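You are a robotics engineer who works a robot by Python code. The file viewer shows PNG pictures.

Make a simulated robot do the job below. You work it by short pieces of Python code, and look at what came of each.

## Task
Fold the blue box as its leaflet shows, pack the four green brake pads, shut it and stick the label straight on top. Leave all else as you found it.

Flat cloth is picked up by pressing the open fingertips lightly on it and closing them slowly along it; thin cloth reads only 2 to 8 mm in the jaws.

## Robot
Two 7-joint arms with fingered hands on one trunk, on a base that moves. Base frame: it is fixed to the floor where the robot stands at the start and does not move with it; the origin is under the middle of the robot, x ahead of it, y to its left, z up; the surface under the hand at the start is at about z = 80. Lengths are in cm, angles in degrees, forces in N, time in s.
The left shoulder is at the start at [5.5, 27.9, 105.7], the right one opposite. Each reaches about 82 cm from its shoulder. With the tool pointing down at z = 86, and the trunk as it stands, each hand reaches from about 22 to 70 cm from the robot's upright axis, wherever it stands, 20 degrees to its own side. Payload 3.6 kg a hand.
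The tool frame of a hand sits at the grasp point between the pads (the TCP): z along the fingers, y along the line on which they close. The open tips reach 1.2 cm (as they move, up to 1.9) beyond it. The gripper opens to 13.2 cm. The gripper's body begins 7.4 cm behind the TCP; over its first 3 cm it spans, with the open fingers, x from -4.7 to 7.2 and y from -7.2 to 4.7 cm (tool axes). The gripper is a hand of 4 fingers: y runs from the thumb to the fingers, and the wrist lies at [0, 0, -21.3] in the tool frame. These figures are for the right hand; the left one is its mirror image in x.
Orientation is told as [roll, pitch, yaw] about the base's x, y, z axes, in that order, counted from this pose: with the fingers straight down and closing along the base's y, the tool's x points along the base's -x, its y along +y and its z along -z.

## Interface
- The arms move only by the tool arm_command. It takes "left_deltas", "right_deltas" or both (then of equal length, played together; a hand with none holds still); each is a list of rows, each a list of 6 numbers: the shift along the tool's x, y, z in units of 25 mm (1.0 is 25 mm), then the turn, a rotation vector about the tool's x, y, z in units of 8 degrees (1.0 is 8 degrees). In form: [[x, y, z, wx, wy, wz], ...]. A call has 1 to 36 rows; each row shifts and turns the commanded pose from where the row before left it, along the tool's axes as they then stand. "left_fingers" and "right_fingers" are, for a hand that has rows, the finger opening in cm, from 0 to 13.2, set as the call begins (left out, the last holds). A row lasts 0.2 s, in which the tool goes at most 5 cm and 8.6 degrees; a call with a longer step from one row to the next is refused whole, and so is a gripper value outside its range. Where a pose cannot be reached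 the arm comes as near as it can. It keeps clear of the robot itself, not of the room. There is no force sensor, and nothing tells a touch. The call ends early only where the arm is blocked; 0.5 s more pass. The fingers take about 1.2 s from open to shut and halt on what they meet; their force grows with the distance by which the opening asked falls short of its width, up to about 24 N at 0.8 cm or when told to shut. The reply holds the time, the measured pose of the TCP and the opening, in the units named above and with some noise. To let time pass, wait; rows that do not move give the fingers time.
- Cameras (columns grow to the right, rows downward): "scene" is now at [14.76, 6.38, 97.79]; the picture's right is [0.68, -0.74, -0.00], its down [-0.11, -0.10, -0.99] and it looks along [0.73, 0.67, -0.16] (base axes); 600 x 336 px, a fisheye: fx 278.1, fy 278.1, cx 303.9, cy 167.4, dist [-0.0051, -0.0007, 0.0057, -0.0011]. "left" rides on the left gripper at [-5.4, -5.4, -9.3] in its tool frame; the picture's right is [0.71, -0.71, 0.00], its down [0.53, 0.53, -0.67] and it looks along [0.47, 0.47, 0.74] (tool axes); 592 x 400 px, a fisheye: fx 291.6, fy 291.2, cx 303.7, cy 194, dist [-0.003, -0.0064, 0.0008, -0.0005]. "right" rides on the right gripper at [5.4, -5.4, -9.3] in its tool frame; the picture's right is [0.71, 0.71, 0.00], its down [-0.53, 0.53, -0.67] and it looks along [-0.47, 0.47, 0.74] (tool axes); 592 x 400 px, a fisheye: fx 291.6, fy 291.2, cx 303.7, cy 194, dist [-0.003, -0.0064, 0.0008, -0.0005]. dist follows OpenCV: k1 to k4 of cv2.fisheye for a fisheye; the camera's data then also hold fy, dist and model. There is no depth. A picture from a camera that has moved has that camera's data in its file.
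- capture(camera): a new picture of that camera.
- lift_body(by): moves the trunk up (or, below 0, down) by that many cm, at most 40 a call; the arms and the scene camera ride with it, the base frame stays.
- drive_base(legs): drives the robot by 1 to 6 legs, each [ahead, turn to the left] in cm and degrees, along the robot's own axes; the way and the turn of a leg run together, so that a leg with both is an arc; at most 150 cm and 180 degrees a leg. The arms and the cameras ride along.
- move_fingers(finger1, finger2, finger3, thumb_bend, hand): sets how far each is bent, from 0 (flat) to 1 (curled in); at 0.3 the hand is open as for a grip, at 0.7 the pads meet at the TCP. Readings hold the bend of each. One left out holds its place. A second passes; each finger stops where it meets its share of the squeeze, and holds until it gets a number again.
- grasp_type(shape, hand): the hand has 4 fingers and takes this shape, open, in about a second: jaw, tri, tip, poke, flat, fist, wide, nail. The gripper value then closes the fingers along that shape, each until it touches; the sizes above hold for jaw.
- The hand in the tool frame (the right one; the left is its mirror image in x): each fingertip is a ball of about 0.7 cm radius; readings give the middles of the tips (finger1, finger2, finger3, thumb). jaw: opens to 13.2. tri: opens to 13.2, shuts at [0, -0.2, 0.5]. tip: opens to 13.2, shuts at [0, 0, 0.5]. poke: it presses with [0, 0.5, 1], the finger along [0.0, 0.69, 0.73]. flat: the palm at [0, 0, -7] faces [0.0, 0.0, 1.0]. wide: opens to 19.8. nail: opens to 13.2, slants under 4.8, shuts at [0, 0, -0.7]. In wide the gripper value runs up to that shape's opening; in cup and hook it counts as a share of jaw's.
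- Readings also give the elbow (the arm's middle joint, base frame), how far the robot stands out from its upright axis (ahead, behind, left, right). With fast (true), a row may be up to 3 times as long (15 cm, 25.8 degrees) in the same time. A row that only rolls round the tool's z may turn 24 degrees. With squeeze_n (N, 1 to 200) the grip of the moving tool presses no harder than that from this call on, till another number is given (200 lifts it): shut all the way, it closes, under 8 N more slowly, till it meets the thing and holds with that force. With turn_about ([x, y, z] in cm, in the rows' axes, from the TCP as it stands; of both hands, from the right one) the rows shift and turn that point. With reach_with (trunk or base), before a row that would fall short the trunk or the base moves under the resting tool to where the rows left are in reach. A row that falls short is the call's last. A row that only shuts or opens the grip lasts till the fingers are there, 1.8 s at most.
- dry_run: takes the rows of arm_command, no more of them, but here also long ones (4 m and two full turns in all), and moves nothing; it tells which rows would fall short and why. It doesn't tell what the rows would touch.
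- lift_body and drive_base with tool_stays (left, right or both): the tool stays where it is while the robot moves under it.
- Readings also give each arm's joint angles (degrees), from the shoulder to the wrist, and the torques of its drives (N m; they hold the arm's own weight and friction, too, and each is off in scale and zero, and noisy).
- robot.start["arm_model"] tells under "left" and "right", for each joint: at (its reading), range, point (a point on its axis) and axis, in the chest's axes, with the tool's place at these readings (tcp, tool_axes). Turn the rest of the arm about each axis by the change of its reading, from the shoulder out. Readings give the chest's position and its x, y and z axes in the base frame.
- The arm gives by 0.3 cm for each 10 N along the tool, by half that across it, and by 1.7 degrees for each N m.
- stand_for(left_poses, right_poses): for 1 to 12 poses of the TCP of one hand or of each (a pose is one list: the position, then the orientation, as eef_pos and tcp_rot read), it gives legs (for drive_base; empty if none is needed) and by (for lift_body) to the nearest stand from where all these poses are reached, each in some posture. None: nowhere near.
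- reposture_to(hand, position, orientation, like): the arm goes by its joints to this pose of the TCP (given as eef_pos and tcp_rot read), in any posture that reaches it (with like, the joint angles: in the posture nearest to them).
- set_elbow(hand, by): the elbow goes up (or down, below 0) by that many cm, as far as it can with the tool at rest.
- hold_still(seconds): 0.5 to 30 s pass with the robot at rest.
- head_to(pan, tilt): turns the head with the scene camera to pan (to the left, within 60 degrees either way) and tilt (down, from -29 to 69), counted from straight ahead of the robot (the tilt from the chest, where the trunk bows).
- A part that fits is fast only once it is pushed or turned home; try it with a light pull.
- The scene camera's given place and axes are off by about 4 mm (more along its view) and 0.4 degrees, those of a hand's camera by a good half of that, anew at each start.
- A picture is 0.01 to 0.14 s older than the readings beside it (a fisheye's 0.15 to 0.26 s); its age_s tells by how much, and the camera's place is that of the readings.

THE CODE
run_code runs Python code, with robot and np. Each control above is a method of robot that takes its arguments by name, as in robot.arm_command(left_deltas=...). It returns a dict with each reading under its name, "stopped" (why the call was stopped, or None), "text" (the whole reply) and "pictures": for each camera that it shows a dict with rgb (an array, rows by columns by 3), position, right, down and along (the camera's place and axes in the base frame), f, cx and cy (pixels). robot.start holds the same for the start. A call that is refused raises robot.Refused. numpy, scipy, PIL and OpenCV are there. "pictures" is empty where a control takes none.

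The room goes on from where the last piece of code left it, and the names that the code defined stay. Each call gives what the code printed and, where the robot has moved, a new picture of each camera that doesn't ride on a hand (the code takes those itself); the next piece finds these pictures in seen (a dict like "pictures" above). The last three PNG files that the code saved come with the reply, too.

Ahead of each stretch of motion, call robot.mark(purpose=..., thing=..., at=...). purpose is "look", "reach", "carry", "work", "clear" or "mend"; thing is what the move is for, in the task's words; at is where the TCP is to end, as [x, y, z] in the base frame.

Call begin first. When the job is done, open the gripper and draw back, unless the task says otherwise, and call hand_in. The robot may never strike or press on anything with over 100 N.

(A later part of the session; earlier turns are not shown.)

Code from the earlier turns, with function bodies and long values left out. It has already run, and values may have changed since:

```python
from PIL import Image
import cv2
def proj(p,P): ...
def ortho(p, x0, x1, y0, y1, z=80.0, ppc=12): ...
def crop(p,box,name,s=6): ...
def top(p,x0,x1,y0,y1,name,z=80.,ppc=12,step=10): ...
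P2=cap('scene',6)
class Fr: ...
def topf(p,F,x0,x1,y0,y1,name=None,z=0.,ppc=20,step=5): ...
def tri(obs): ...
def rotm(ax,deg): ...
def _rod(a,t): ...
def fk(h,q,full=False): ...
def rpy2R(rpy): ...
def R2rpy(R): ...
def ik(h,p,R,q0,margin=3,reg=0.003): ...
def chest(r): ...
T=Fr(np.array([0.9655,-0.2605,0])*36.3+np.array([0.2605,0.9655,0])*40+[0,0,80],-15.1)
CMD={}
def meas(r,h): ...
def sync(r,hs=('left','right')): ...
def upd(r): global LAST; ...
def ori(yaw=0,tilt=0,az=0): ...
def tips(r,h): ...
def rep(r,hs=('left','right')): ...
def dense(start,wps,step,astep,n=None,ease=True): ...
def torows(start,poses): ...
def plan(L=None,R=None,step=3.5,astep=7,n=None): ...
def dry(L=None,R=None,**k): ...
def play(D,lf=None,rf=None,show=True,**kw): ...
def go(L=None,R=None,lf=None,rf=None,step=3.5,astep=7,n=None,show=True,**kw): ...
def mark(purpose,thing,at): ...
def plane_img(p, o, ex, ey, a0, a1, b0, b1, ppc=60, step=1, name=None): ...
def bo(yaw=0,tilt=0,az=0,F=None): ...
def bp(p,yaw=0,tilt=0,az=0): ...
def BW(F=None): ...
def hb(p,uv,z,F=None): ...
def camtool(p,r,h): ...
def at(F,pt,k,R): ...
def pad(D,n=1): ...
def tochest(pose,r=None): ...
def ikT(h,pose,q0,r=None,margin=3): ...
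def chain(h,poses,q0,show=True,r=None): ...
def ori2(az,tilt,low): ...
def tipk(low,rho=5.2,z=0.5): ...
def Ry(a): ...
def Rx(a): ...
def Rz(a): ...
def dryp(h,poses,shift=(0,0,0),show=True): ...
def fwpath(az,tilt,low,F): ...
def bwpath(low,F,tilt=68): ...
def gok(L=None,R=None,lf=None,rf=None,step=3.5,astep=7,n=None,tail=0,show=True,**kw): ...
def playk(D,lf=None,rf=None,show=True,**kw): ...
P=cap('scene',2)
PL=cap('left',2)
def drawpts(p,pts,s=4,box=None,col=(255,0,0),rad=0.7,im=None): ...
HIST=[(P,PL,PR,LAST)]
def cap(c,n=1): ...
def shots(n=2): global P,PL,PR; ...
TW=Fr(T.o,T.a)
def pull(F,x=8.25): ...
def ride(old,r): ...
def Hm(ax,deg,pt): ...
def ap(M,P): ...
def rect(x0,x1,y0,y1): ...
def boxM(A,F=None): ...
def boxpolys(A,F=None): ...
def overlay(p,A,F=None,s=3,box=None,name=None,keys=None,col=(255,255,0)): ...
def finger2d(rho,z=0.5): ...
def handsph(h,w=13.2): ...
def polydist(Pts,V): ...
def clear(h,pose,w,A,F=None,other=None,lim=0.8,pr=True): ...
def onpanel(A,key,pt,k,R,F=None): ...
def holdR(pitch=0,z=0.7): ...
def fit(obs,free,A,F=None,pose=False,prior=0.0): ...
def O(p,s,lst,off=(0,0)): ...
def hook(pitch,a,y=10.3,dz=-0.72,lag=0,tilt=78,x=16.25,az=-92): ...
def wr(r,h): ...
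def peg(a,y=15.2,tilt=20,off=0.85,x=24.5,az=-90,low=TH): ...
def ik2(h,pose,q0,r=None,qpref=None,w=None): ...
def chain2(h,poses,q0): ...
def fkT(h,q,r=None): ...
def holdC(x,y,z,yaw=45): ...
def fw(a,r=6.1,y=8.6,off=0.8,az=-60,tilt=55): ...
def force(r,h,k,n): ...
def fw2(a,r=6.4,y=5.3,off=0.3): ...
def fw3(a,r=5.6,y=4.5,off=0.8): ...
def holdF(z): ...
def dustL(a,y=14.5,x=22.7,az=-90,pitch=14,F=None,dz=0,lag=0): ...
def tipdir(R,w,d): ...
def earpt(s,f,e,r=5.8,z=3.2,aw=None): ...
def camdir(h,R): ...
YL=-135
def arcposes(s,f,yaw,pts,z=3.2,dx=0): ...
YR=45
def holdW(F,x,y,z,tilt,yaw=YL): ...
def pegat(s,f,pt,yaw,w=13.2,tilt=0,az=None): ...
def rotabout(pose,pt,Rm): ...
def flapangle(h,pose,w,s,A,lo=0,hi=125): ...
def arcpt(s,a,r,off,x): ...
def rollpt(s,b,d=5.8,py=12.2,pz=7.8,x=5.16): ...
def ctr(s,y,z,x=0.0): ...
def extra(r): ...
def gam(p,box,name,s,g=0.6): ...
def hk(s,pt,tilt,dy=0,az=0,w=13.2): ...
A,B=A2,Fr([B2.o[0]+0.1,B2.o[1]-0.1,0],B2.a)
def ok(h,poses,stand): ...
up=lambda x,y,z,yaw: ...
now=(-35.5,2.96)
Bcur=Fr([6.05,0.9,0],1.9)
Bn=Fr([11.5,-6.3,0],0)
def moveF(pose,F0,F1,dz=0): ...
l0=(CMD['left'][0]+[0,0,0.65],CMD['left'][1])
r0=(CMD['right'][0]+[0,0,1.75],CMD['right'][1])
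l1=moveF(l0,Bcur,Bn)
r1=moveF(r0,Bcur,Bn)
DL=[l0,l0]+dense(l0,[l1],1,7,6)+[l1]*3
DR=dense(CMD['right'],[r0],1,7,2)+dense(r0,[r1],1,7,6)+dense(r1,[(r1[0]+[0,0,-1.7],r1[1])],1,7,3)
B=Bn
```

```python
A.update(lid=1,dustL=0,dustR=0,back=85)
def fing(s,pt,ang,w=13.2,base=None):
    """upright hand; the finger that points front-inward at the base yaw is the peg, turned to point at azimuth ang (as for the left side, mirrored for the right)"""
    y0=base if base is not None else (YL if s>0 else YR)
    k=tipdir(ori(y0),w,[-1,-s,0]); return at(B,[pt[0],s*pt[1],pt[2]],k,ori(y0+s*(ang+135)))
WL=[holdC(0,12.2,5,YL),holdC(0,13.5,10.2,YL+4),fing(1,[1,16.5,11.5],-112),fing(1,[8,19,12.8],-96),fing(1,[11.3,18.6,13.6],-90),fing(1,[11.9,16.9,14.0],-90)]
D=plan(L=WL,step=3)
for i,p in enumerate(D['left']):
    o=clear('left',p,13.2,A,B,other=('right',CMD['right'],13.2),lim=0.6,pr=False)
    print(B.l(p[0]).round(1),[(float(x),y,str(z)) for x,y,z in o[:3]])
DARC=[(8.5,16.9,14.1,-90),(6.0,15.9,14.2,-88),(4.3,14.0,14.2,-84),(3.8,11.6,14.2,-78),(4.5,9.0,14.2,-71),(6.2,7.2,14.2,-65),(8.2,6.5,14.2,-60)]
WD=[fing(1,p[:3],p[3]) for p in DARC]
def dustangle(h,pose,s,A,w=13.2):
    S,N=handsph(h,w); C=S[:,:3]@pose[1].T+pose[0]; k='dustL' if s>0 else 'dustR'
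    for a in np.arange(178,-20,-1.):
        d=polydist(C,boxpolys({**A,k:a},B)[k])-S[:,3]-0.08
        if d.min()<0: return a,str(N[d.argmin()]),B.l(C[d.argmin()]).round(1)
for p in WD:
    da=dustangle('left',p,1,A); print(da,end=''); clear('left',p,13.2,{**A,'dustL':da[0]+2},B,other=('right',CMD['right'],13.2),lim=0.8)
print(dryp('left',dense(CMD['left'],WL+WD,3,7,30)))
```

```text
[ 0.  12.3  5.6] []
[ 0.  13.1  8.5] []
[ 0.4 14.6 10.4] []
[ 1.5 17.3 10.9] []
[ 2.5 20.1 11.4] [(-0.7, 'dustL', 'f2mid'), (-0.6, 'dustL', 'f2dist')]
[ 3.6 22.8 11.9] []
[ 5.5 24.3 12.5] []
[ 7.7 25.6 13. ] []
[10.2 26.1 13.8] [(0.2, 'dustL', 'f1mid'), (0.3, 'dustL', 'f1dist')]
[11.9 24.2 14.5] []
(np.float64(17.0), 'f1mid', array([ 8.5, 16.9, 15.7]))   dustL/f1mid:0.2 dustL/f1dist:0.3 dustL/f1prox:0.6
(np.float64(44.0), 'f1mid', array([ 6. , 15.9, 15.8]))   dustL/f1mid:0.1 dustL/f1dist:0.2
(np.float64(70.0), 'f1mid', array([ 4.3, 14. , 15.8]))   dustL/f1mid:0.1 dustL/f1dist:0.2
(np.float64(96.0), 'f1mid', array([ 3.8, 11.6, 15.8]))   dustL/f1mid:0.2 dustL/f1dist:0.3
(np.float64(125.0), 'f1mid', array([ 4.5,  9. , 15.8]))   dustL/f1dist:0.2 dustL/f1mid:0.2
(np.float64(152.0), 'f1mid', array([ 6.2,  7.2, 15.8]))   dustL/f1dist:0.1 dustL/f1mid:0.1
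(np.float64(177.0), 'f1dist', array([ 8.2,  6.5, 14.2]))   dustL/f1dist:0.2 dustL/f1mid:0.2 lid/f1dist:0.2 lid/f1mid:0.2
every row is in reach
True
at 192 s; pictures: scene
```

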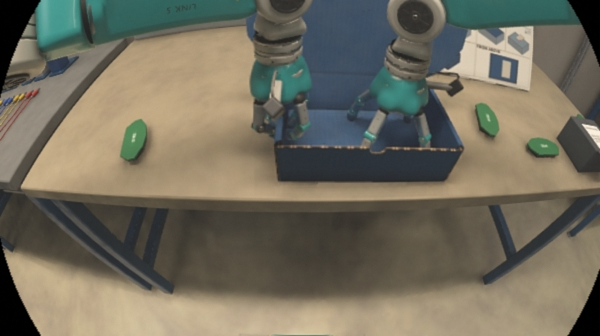

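```python
WL=[holdC(0,12.2,5,YL),holdC(-0.3,13.8,10.2,YL+3),fing(1,[-1,17.5,11.3],-115),fing(1,[7,19.9,12.5],-97),fing(1,[11.4,19.2,13.4],-90),fing(1,[11.9,16.9,14.0],-90)]
D=plan(L=WL,step=3)
D['left']=[(CMD['left'][0]+[0,0,0.3],CMD['left'][1])]+D['left']
for i,p in enumerate(D['left']):
    o=clear('left',p,13.2,A,B,other=('right',CMD['right'],13.2),lim=0.6,pr=False)
    if o: print(B.l(p[0]).round(1),[(float(x),y,str(z)) for x,y,z in o[:3]])
mark('reach','left dust flap of the blue box',WL[-1][0])
r=playk(pad(D,1),lf=13.2)
shots(4)
overlay(P,A,B,2,name='s.png',keys=['base','front','back','lid','outL','outR','dustL','dustR'])
Image.fromarray(PL['rgb']).resize((1184,800),Image.BICUBIC).save('l.png')
gam(P,(260,60,480,190),'a.png',5,0.7)
```

```text
t 196.1 stopped: None chest z 123.77
  left pos [23.39 18.15 14.55] err [-0.01  0.25  0.05] rot err [ 0.  -0.1  0.1] w 13.15 q [  72.   22.  -56.   49. -112.   90. -143.] tau [17.76  4.45  3.24  2.34  0.04  0.09 -0.12] elb [-1.05 33.12 37.05]
  right pos [ 11.9  -10.86   1.33] err [0.4  0.39 0.98] rot err [ 0.14 -0.28  0.45] w 13.2 q [ 71.  30. -94.  77.  81. -62. -72.] tau [ 6.51  3.53 -1.57 -0.85 -0.36  0.14  0.07] elb [ -2.38 -32.31  36.29]
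at 196 s; pictures: scene, s.png, l.png, a.png
```

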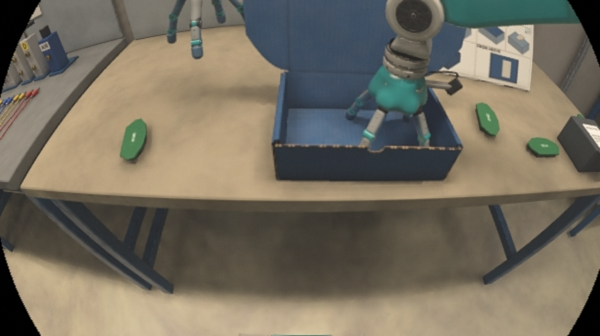

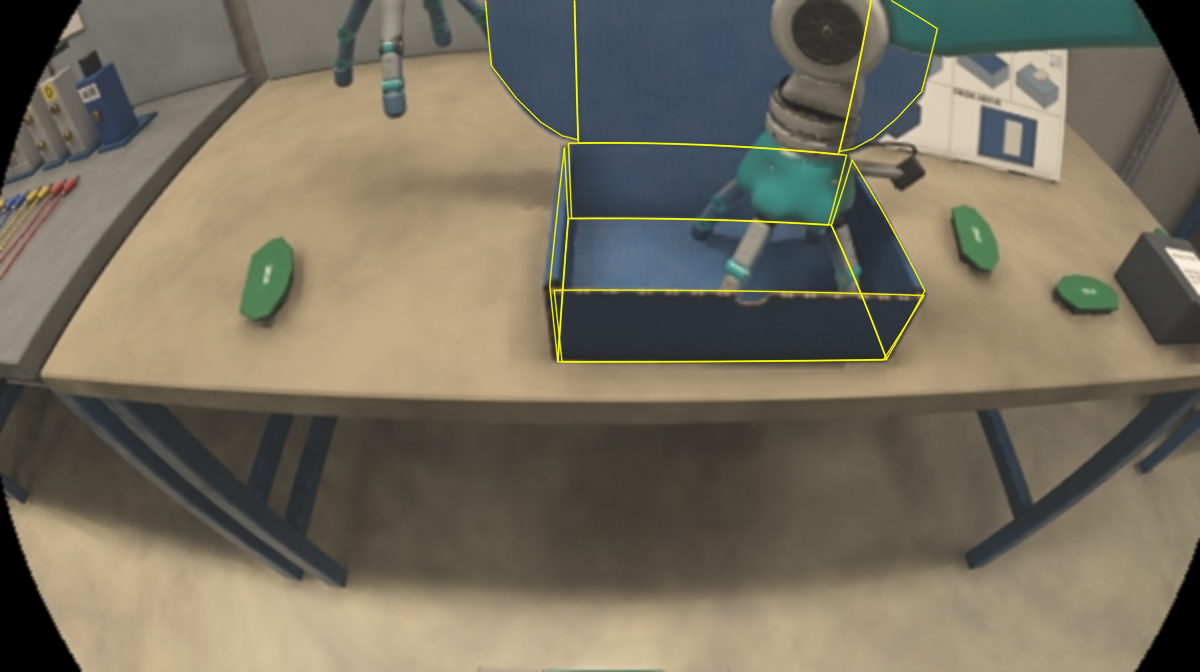

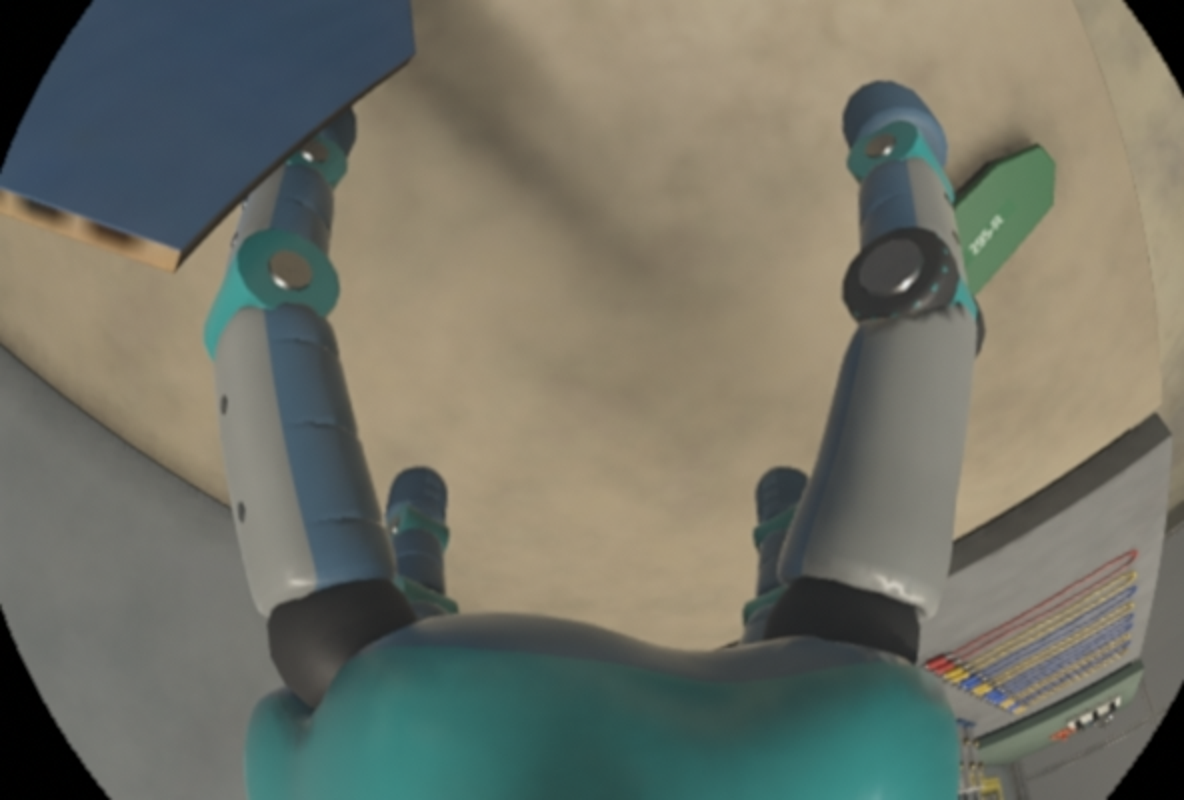

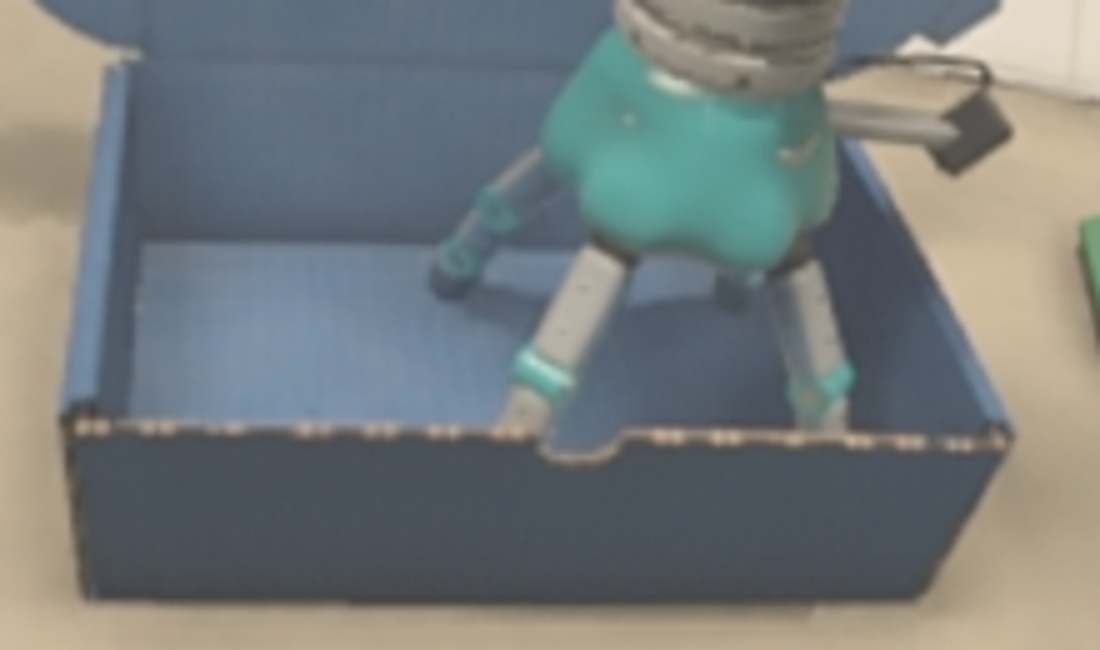

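```python
B=Fr([11.55,-6.1,0],0)
DARC=[(8.5,16.7,14.1,-90),(6.0,15.7,14.2,-88),(4.3,13.8,14.2,-84),(3.8,11.4,14.2,-78),(4.5,8.8,14.2,-71),(6.1,7.0,14.2,-65),(7.7,6.4,14.2,-60)]
WD=[fing(1,p[:3],p[3]) for p in DARC]
mark('work','left dust flap of the blue box',WD[-1][0])
r=gok(L=WD,step=1.7,tail=1)
shots(3)
overlay(P,{**A,'dustL':162,'lid':-5},B,2,name='s.png',keys=['base','front','back','lid','outL','outR','dustL','dustR'])
overlay(PL,{**A,'dustL':162,'lid':-5},B,2,name='l.png',keys=['base','front','back','lid','outL','inL','dustL'])
gam(P,(260,0,480,130),'a.png',5,0.7)
```

```text
t 199.0 stopped: None chest z 123.59
  left pos [15.62  6.94 14.75] err [0.02 0.31 0.05] rot err [ 0.05 -0.09  0.  ] w 13.15 q [  68.   14.  -54.   66. -118.   97.  -93.] tau [15.78  3.71  3.87  2.88 -0.09 -0.23 -0.05] elb [-2.01 29.93 33.79]
  right pos [ 11.9  -10.88   1.33] err [0.4  0.37 0.98] rot err [ 0.14 -0.14  0.35] w 13.2 q [ 71.  30. -94.  77.  81. -62. -72.] tau [ 6.22  2.62 -1.86 -0.87 -0.44  0.05  0.16] elb [ -2.38 -32.31  36.29]
at 199 s; pictures: scene, s.png, l.png, a.png
```

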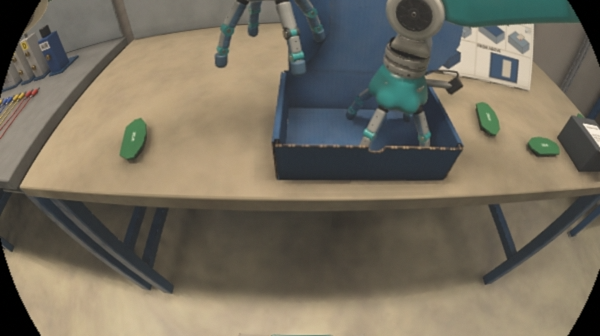

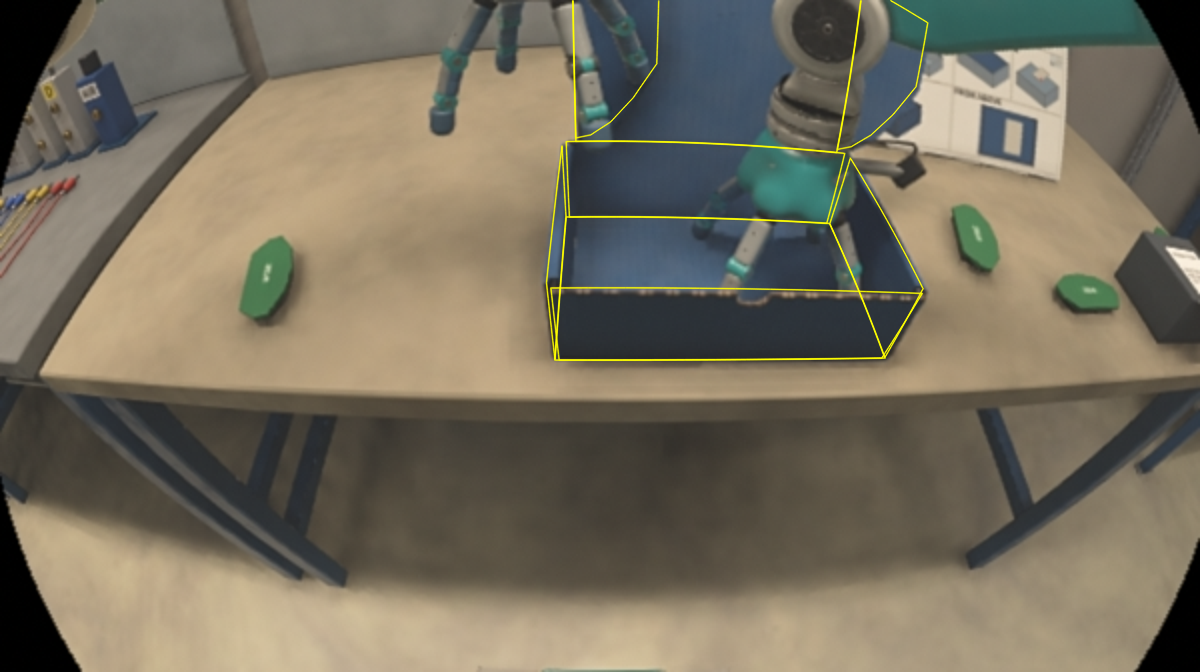

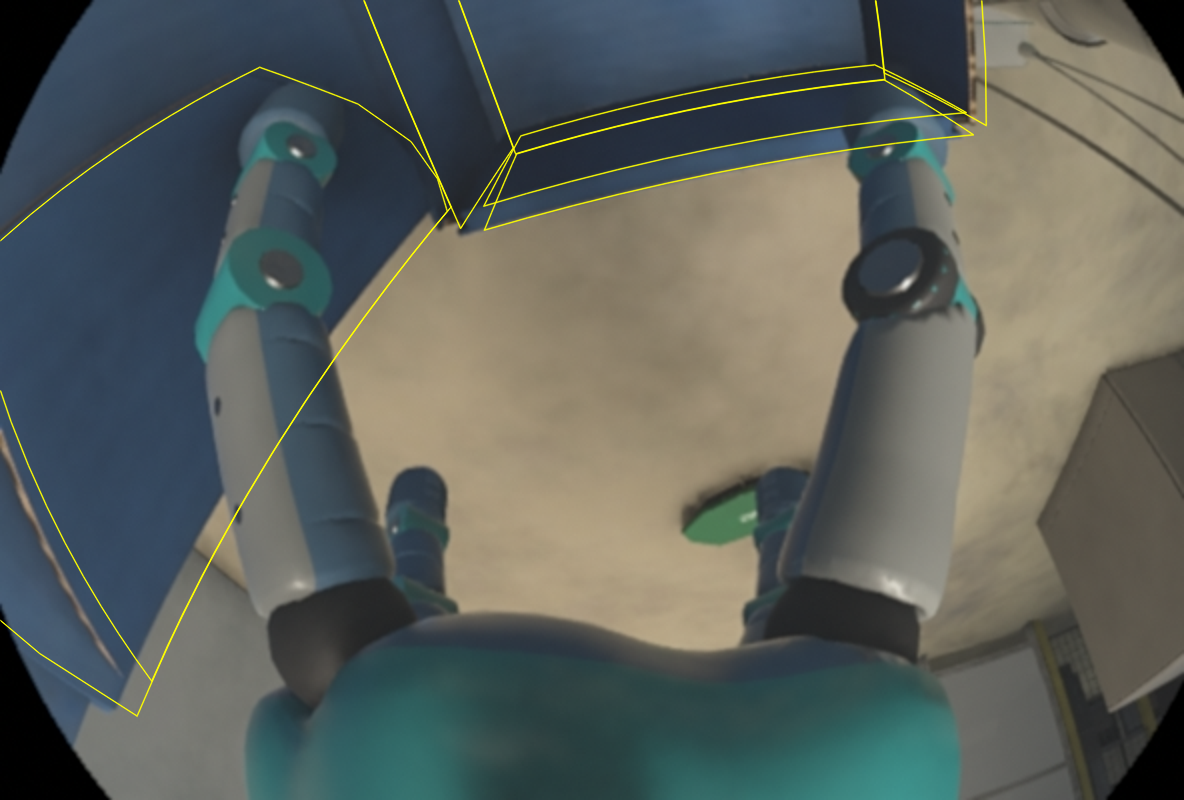

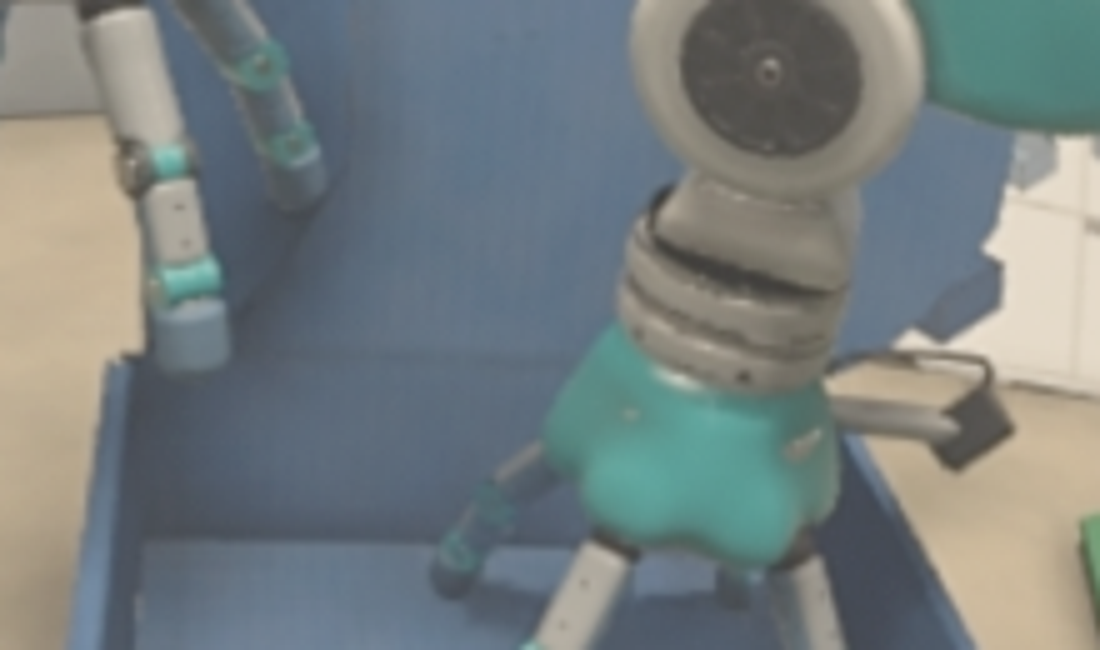

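```python
W1=[fing(1,[8.65,6.25,14.2],-58)]
D1=dense(CMD['left'],W1,1,7,1)+W1
W2=[fing(1,[6.0,7.2,14.2],-65),fing(1,[4.3,10,14.2],-74),fing(1,[3.6,15,14],-86),up(12.5,24,11,-108),up(11.4,32.1,7.5,-121)]
D2=dense(W1[0],W2[:3],2.6,7,dense(W1[0],W2[:3],2.6,7))+dense(W2[2],W2[3:],3.8,7.5,dense(W2[2],W2[3:],3.8,7.5))
mark('work','left dust flap of the blue box',W1[0][0])
r=playk({'left':D1},show=False)
mark('reach','first brake pad',W2[-1][0])
r=playk(pad({'left':D2},1))
shots(3)
overlay(P,{**A,'dustL':86},B,2,name='s.png',keys=['base','front','back','lid','outL','outR','dustL','dustR'])
topf(PL,TW,2,21,23,42,'c.png',z=1.7,ppc=45,step=1)
Image.fromarray(PL['rgb']).resize((1184,800),Image.BICUBIC).save('l.png')
```

```text
t 202.8 stopped: None chest z 123.69
  left pos [11.21 32.36  7.49] err [-0.19  0.26 -0.01] rot err [-0.22  0.02  0.2 ] w 13.16 q [  48.   52.  -56.   92. -112.   85. -165.] tau [13.67  6.49  4.21  2.22  0.02  0.18 -0.07] elb [-10.56  50.69  32.61]
  right pos [ 11.92 -10.88   1.35] err [0.42 0.36 1.  ] rot err [0.   0.14 0.35] w 13.19 q [ 71.  30. -94.  76.  81. -62. -72.] tau [ 5.41  2.87 -1.49 -1.15 -0.46  0.28  0.07] elb [ -2.28 -32.35  36.52]
at 203 s; pictures: scene, s.png, c.png, l.png
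```

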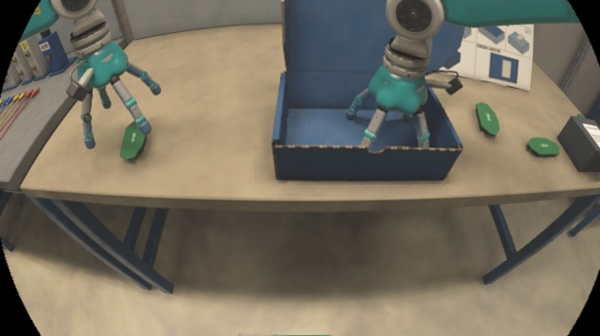

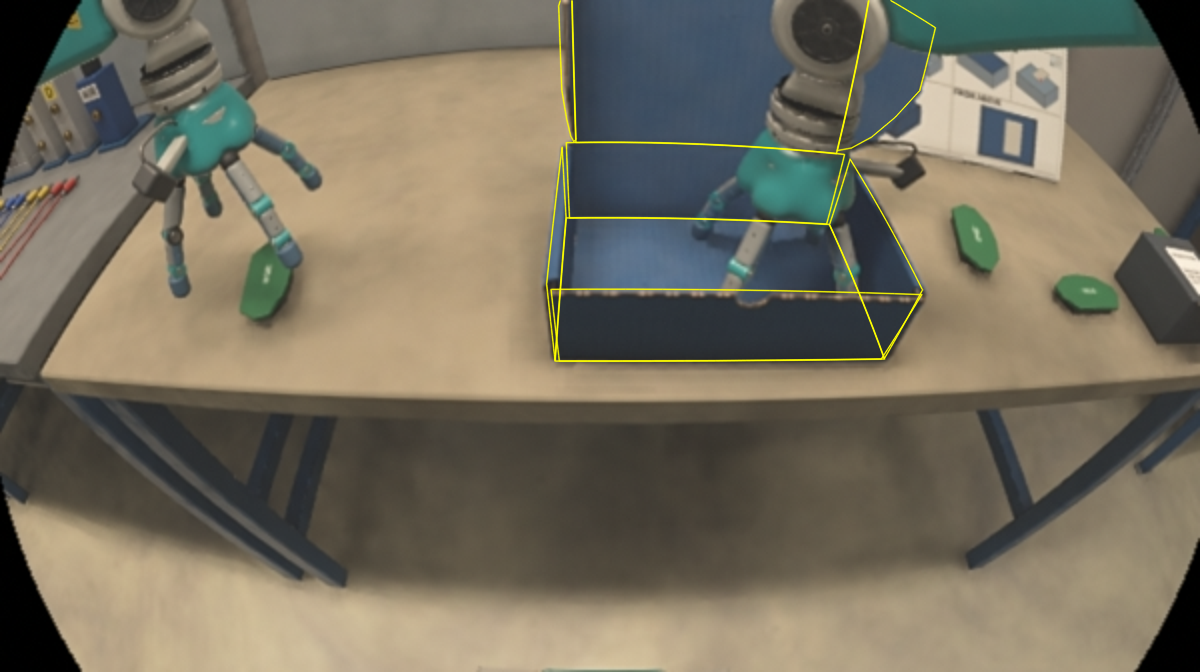

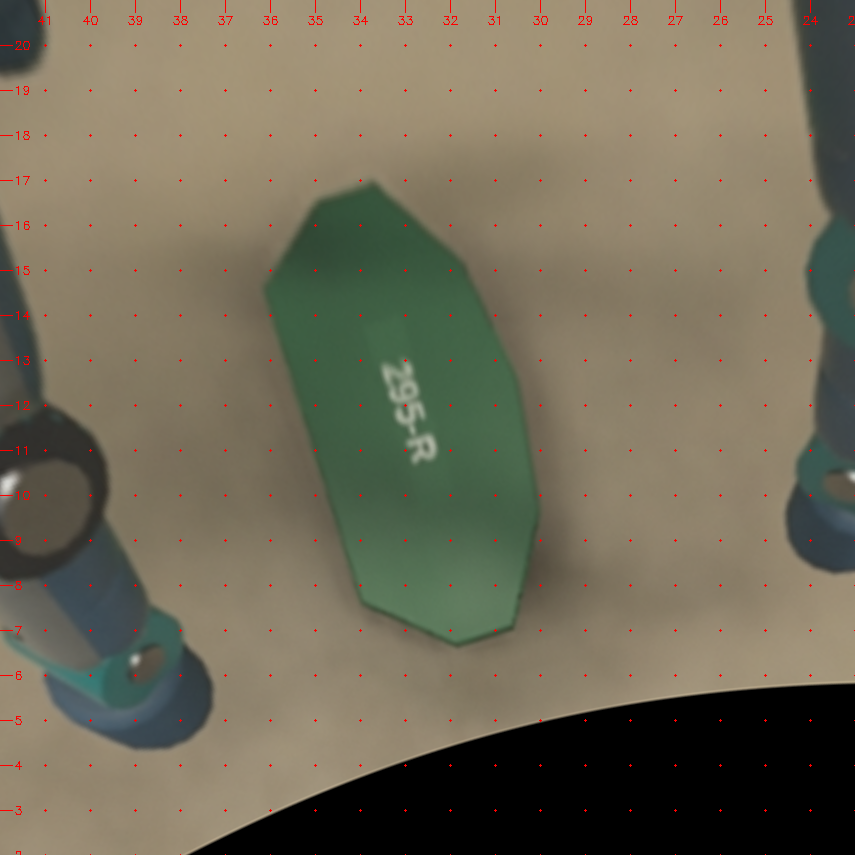

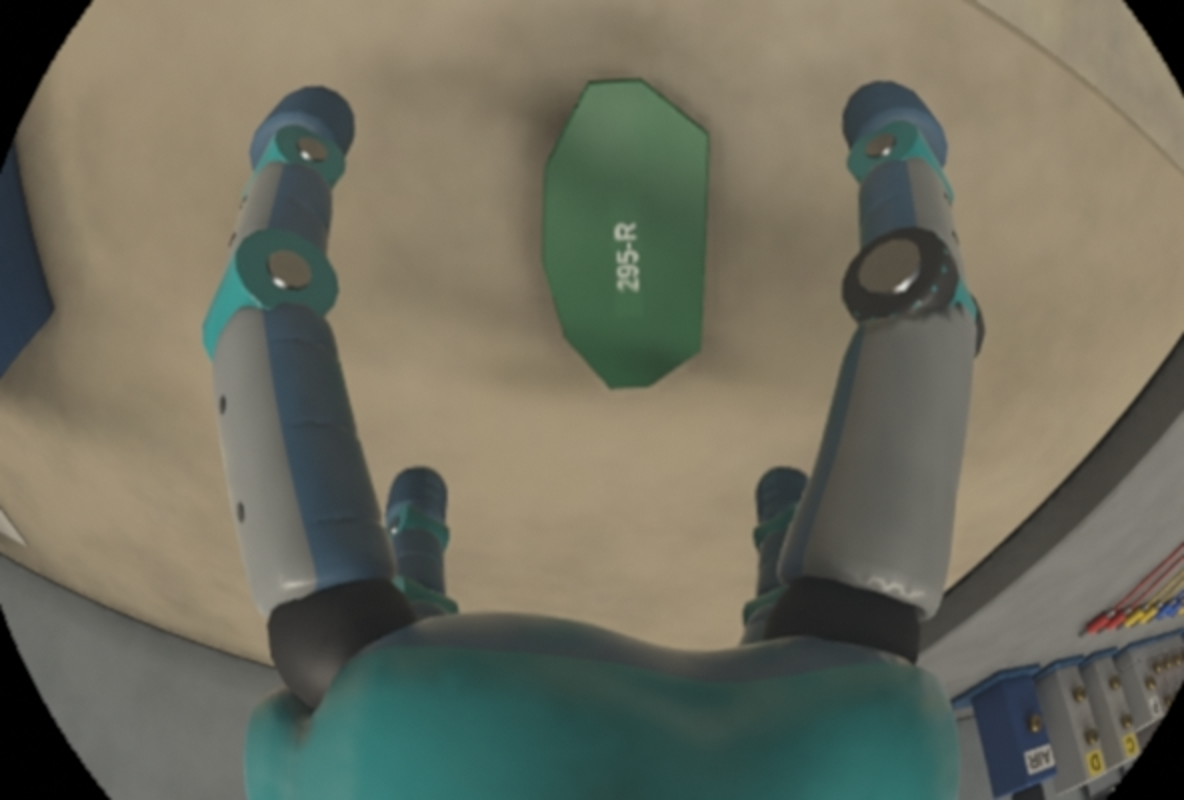

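```python
def green(p):
    r_,g_,b_=[p['rgb'][...,i].astype(float) for i in range(3)]
    return (g_>r_*1.25+3)&(g_>b_*1.18+3)
def padpose(p,guess,z=1.4,show=None):
    ppc=20; R_=8; x0,y0=guess
    xs=np.arange(x0+R_,x0-R_,-1/ppc); ys=np.arange(y0+R_,y0-R_,-1/ppc); X,Y=np.meshgrid(xs,ys,indexing='ij')
    uv=proj(p,T.w(np.stack([X.ravel(),Y.ravel(),np.full(X.size,z)],1))).astype(np.float32)
    o=cv2.remap(p['rgb'],uv[:,0].reshape(X.shape),uv[:,1].reshape(X.shape),cv2.INTER_LINEAR)
    m=green({'rgb':o}).astype(np.uint8); m=cv2.morphologyEx(m,cv2.MORPH_OPEN,np.ones((5,5),np.uint8))
    n_,lab,st,_=cv2.connectedComponentsWithStats(m); k=1+st[1:,4].argmax()
    I,J=np.nonzero(lab==k); pts=np.stack([xs[I],ys[J]],1).astype(np.float32)
    hull=cv2.convexHull(pts); M=cv2.moments(hull); a=0.5*np.degrees(np.arctan2(2*M['mu11'],M['mu20']-M['mu02']))
    u=np.array([np.cos(np.radians(a)),np.sin(np.radians(a))]); v=np.array([-u[1],u[0]]); su=pts@u; sv_=pts@v
    c=u*(su.max()+su.min())/2+v*(sv_.max()+sv_.min())/2
    if show: o=o.copy(); o[lab==k]=o[lab==k]//2+np.array([0,0,120],np.uint8); Image.fromarray(o).resize((640,640)).save(show)
    return c.round(2),round(a,1),round(float(np.ptp(su)),2),round(float(np.ptp(sv_)),2)
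PLw=[h[1] for h in HIST if abs(h[3]['time']-189.4)<0.3][-1]
for z in (1.2,1.4,1.6,1.8): print(z,padpose(PL,(11.7,32.8),z),padpose(PLw,(11.7,32.5),z),padpose(P,(11.7,32.8),z))
print(padpose(P,(17.5,-35),1.4),padpose(P,(10.3,-47.8),1.4),padpose(P2,(17.5,-35),1.4),padpose(P2,(10.3,-47.8),1.4),padpose(P2,(19.7,-77.6),1.4))
```

```text
1.2 (array([12.01, 32.87]), np.float64(16.9), 10.58, 4.85) (array([11.81, 32.6 ]), np.float64(18.5), 10.71, 5.11) (array([11.56, 33.03]), np.float64(24.5), 10.07, 4.92)
1.4 (array([11.91, 32.83]), np.float64(17.0), 10.43, 4.78) (array([11.56, 32.23]), np.float64(18.6), 10.52, 5.02) (array([11.34, 32.83]), np.float64(24.5), 10.0, 4.87)
1.6 (array([11.81, 32.8 ]), np.float64(17.0), 10.31, 4.73) (array([11.3 , 31.85]), np.float64(18.6), 10.31, 4.94) (array([11.14, 32.62]), np.float64(24.4), 9.93, 4.86)
1.8 (array([11.71, 32.77]), np.float64(17.0), 10.17, 4.67) (array([11.05, 31.49]), np.float64(18.6), 10.12, 4.84) (array([10.91, 32.42]), np.float64(24.5), 9.89, 4.81)
(array([ 17.91, -34.82]), np.float64(-20.1), 10.62, 4.74) (array([ 10.64, -47.58]), np.float64(-85.5), 10.75, 4.82) (array([ 17.68, -35.19]), np.float64(-17.9), 10.29, 4.59) (array([ 10.41, -47.83]), np.float64(-87.4), 10.18, 4.69) (array([ 19.85, -77.85]), np.float64(-9.0), 10.1, 4.69)
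at 203 s; pictures: none, as the robot has not moved
```

```python
g=up(12.08,32.6,1.58,YL+17)
mark('reach','first brake pad',g[0])
r=playk({'left':dense(CMD['left'],[up(12.05,32.55,3.2,YL+17),g],1,7,4)},lf=10.2)
r=playk({'left':[g]},lf=0)
print(tips(r,'left').round(2),r['left_bend'])
shots(1)
Image.fromarray(PL['rgb']).resize((1184,800),Image.BICUBIC).save('l.png')
```

```text
t 204.1 stopped: None chest z 123.69
  left pos [12.   32.86  1.49] err [-0.08  0.26 -0.09] rot err [-0.18  0.09  0.4 ] w 9.46 q [  45.   47.  -58.   83. -115.   78. -167.] tau [12.85  7.52  4.02  2.54 -0.02  0.05 -0.07] elb [-10.88  49.08  30.17]
  right pos [ 11.91 -10.88   1.33] err [0.4  0.37 0.98] rot err [ 0.07 -0.21  0.25] w 13.17 q [ 71.  30. -94.  77.  81. -62. -72.] tau [ 6.    2.25 -1.42 -1.16 -0.27  0.07  0.01] elb [ -2.28 -32.35  36.52]
t 205.7 stopped: None chest z 123.69
  left pos [12.02 32.86  1.53] err [-0.06  0.26 -0.05] rot err [-0.22  0.    0.4 ] w 7.44 q [  45.   47.  -58.   83. -115.   78. -167.] tau [13.38  6.67  3.88  2.23  0.08  0.2  -0.12] elb [-10.68  49.3   30.22]
  right pos [ 11.91 -10.88   1.33] err [0.4  0.37 0.98] rot err [ 0.07 -0.07  0.25] w 13.18 q [ 71.  30. -94.  76.  81. -62. -72.] tau [ 6.15  3.09 -1.84 -0.53 -0.32  0.19  0.15] elb [ -2.28 -32.35  36.52]
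[[10.23 29.49  1.01]
 [15.49 31.03  1.06]
 [13.98 36.49  0.94]
 [ 7.75 35.03  1.04]] [0.51, 0.5, 0.48, 0.45]
at 206 s; pictures: scene, l.png
```

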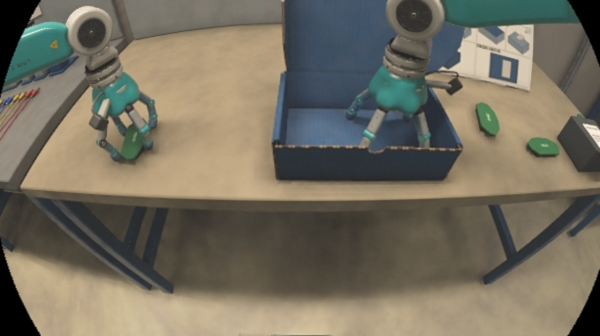

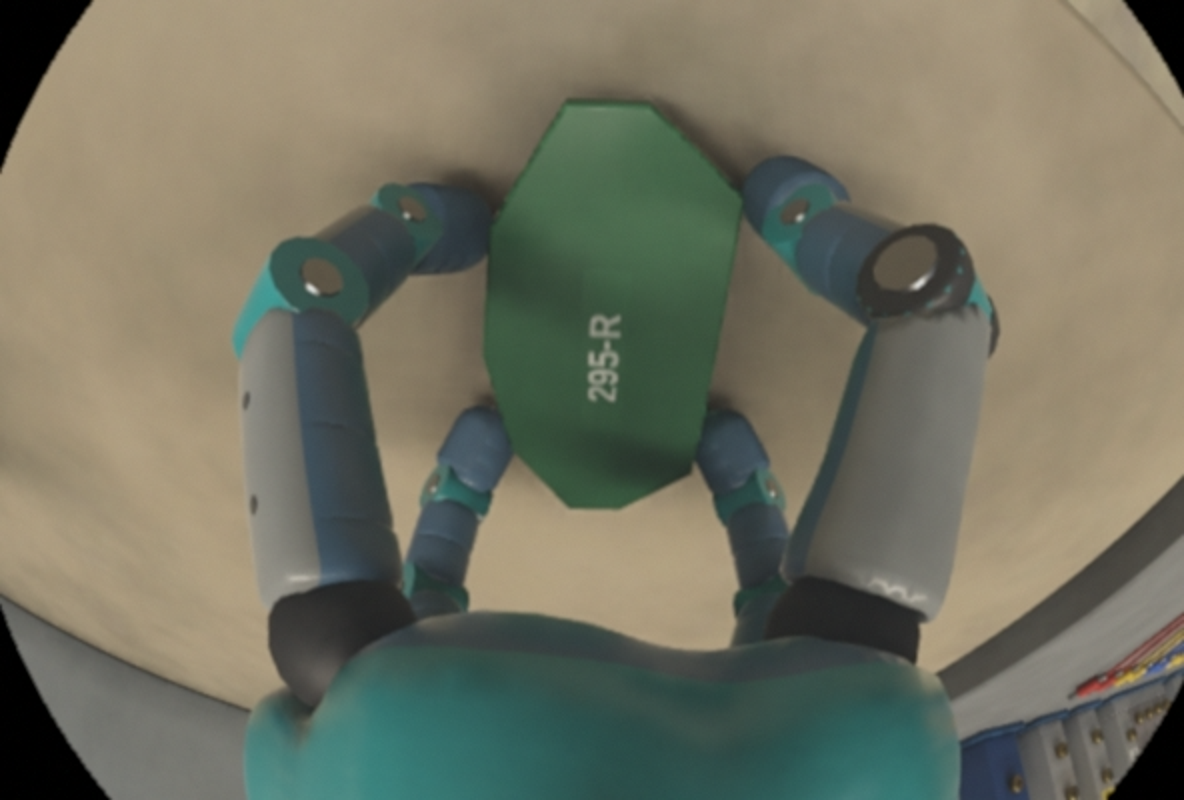

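```python
A.update(dustL=88)
def bup(x,y,z,yaw): return at(B,[x,y,z],[0,0,0],ori(yaw))
YP=YL+3
WL=[up(12.0,32.3,5,YL+17),up(10.5,26,10.6,YL+14),bup(-3.6,18,11.3,YL+9),bup(-3.6,9,11.3,YL+5),bup(-1.2,4.4,10.6,YP),bup(0.3,3.95,7,YP),bup(0.4,3.95,2.6,YP)]
DL=plan(L=WL,step=3.2)['left']; DL+=dense(DL[-1],[bup(0.4,3.95,0.95,YP)],1,7,3); n=len(DL)
WR=[holdC(0.0,-5.1,4,YR),holdC(-0.2,-5.5,10.2,YR),holdC(-0.5,-14,10.6,YR-3),fing(-1,[-1,17.5,11.3],-115),fing(-1,[7,20.1,12.5],-97),fing(-1,[11.4,19.4,13.4],-90),fing(-1,[11.9,17.1,14.0],-90)]
DR=dense(CMD['right'],WR,3.2,7,n)
for i,(a,b) in enumerate(zip(DL,DR)):
    o=clear('left',a,7.5,A,B,other=('right',b,13.2),lim=0.7,pr=False); o2=clear('right',b,13.2,A,B,lim=0.5,pr=False)
    print(B.l(a[0]).round(1),B.l(b[0]).round(1),[(float(x),y,str(z)) for x,y,z in o[:2]],'|',[(float(x),y,str(z)) for x,y,z in o2[:2]])
print(robot.dry_run(left_deltas=torows(CMD['left'],DL),right_deltas=torows(CMD['right'],DR))['text'][:500])
```

```text
[ 0.5 38.4  4.6] [-0.  -5.1  2.6] [] | [(0.4, 'inR', 'f1mid'), (0.4, 'inR', 'thmid')]
[-0.  36.4  6.8] [-0.  -5.2  4.9] [] | [(0.4, 'inR', 'f1mid'), (0.4, 'inR', 'thmid')]
[-0.6 34.2  8.8] [-0.1 -5.3  7.2] [] | [(0.4, 'inR', 'f1dist'), (0.4, 'inR', 'f1mid')]
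[-1.1 31.9 10.6] [-0.2 -5.5  9.4] [] | []
[-1.6 28.9 10.8] [-0.3 -7.  10.3] [] | []
[-2.2 25.9 10.9] [-0.3 -9.3 10.4] [] | []
[-2.7 22.9 11.1] [ -0.4 -11.5  10.5] [] | []
[-3.3 19.9 11.2] [ -0.5 -13.8  10.6] [] | []
[-3.6 16.8 11.3] [  0.  -16.   10.8] [] | []
[-3.6 13.8 11.3] [  0.6 -18.2  11.1] [] | []
[-3.6 10.7 11.3] [  1.1 -20.4  11.4] [] | []
[-3.   7.8 11.1] [  1.7 -22.6  11.6] [] | []
[-1.6  5.1 10.7] [  2.6 -24.4  11.9] [] | []
[-0.4  4.1  8.6] [  4.2 -25.3  12.2] [] | []
[0.3 4.  5.7] [  5.8 -26.2  12.6] [] | []
[0.4 4.  2.6] [  7.4 -27.1  12.9] [] | []
[0.4 4.  2. ] [  9.4 -27.1  13.4] [(0.7, 'base', 'f1dist'), (0.7, 'base', 'f2dist')] | []
[0.4 4.  1.5] [ 11.4 -26.6  13.9] [(0.1, 'base', 'f1dist'), (0.1, 'base', 'f2dist')] | []
[0.4 4.  1. ] [ 11.9 -24.4  14.5] [(-0.4, 'base', 'f1dist'), (-0.4, 'base', 'f2dist')] | []
every row is in reach
left fingertips at the last pose, as now bent (base frame): [[53.5, 22.2, 80.5], [58.7, 20.8, 80.5], [60.0, 26.4, 80.5], [53.9, 28.1, 80.5]]
right fingertips at the last pose, as now bent (base frame): [[53.2, -4.4, 94.0], [62.1, 0.7, 94.0], [67.3, -8.2, 94.0], [58.4, -13.4, 93.9]]
at 206 s; pictures: scene
```

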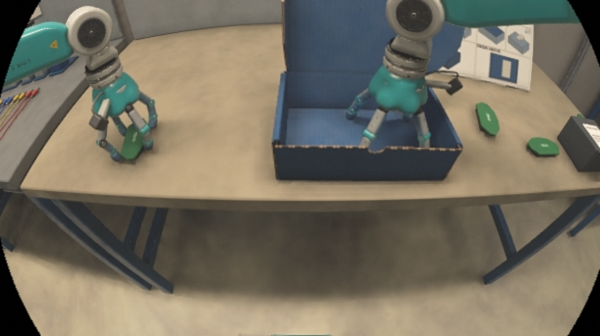

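```python
mark('carry','first brake pad',DL[-1][0])
r=playk(pad({'left':DL,'right':DR},1))
print(B.l(tips(r,'left')).round(2))
shots(3)
overlay(P,A,B,2,name='s.png',keys=['base','front','back','lid','outL','outR','dustL','dustR'])
Image.fromarray(PL['rgb']).resize((1184,800),Image.BICUBIC).save('l.png')
gam(P,(340,70,480,190),'a.png',8,0.7)
```

```text
t 210.5 stopped: None chest z 123.61
  left pos [12.21 -2.07  1.41] err [0.26 0.08 0.46] rot err [-0.48 -0.24  0.4 ] w 5.85 q [  67.   -6.  -68.   37. -117.   76. -166.] tau [11.18 -0.72  1.9   1.59  0.14 -0.59 -0.2 ] elb [-5.64 19.41 31.07]
  right pos [ 23.52 -30.26  14.44] err [ 0.07  0.24 -0.06] rot err [0.2 0.1 0.3] w 13.22 q [ 78.  46. -87.  55.  99. -74. -68.] tau [15.    5.28  3.37 -1.15 -0.11 -0.08  0.06] elb [ -3.35 -38.68  43.3 ]
[[-1.37  1.79  0.99]
 [ 2.97  2.01  1.03]
 [ 2.9   6.52  1.04]
 [-2.05  6.48  1.01]]
at 211 s; pictures: scene, s.png, l.png, a.png
```

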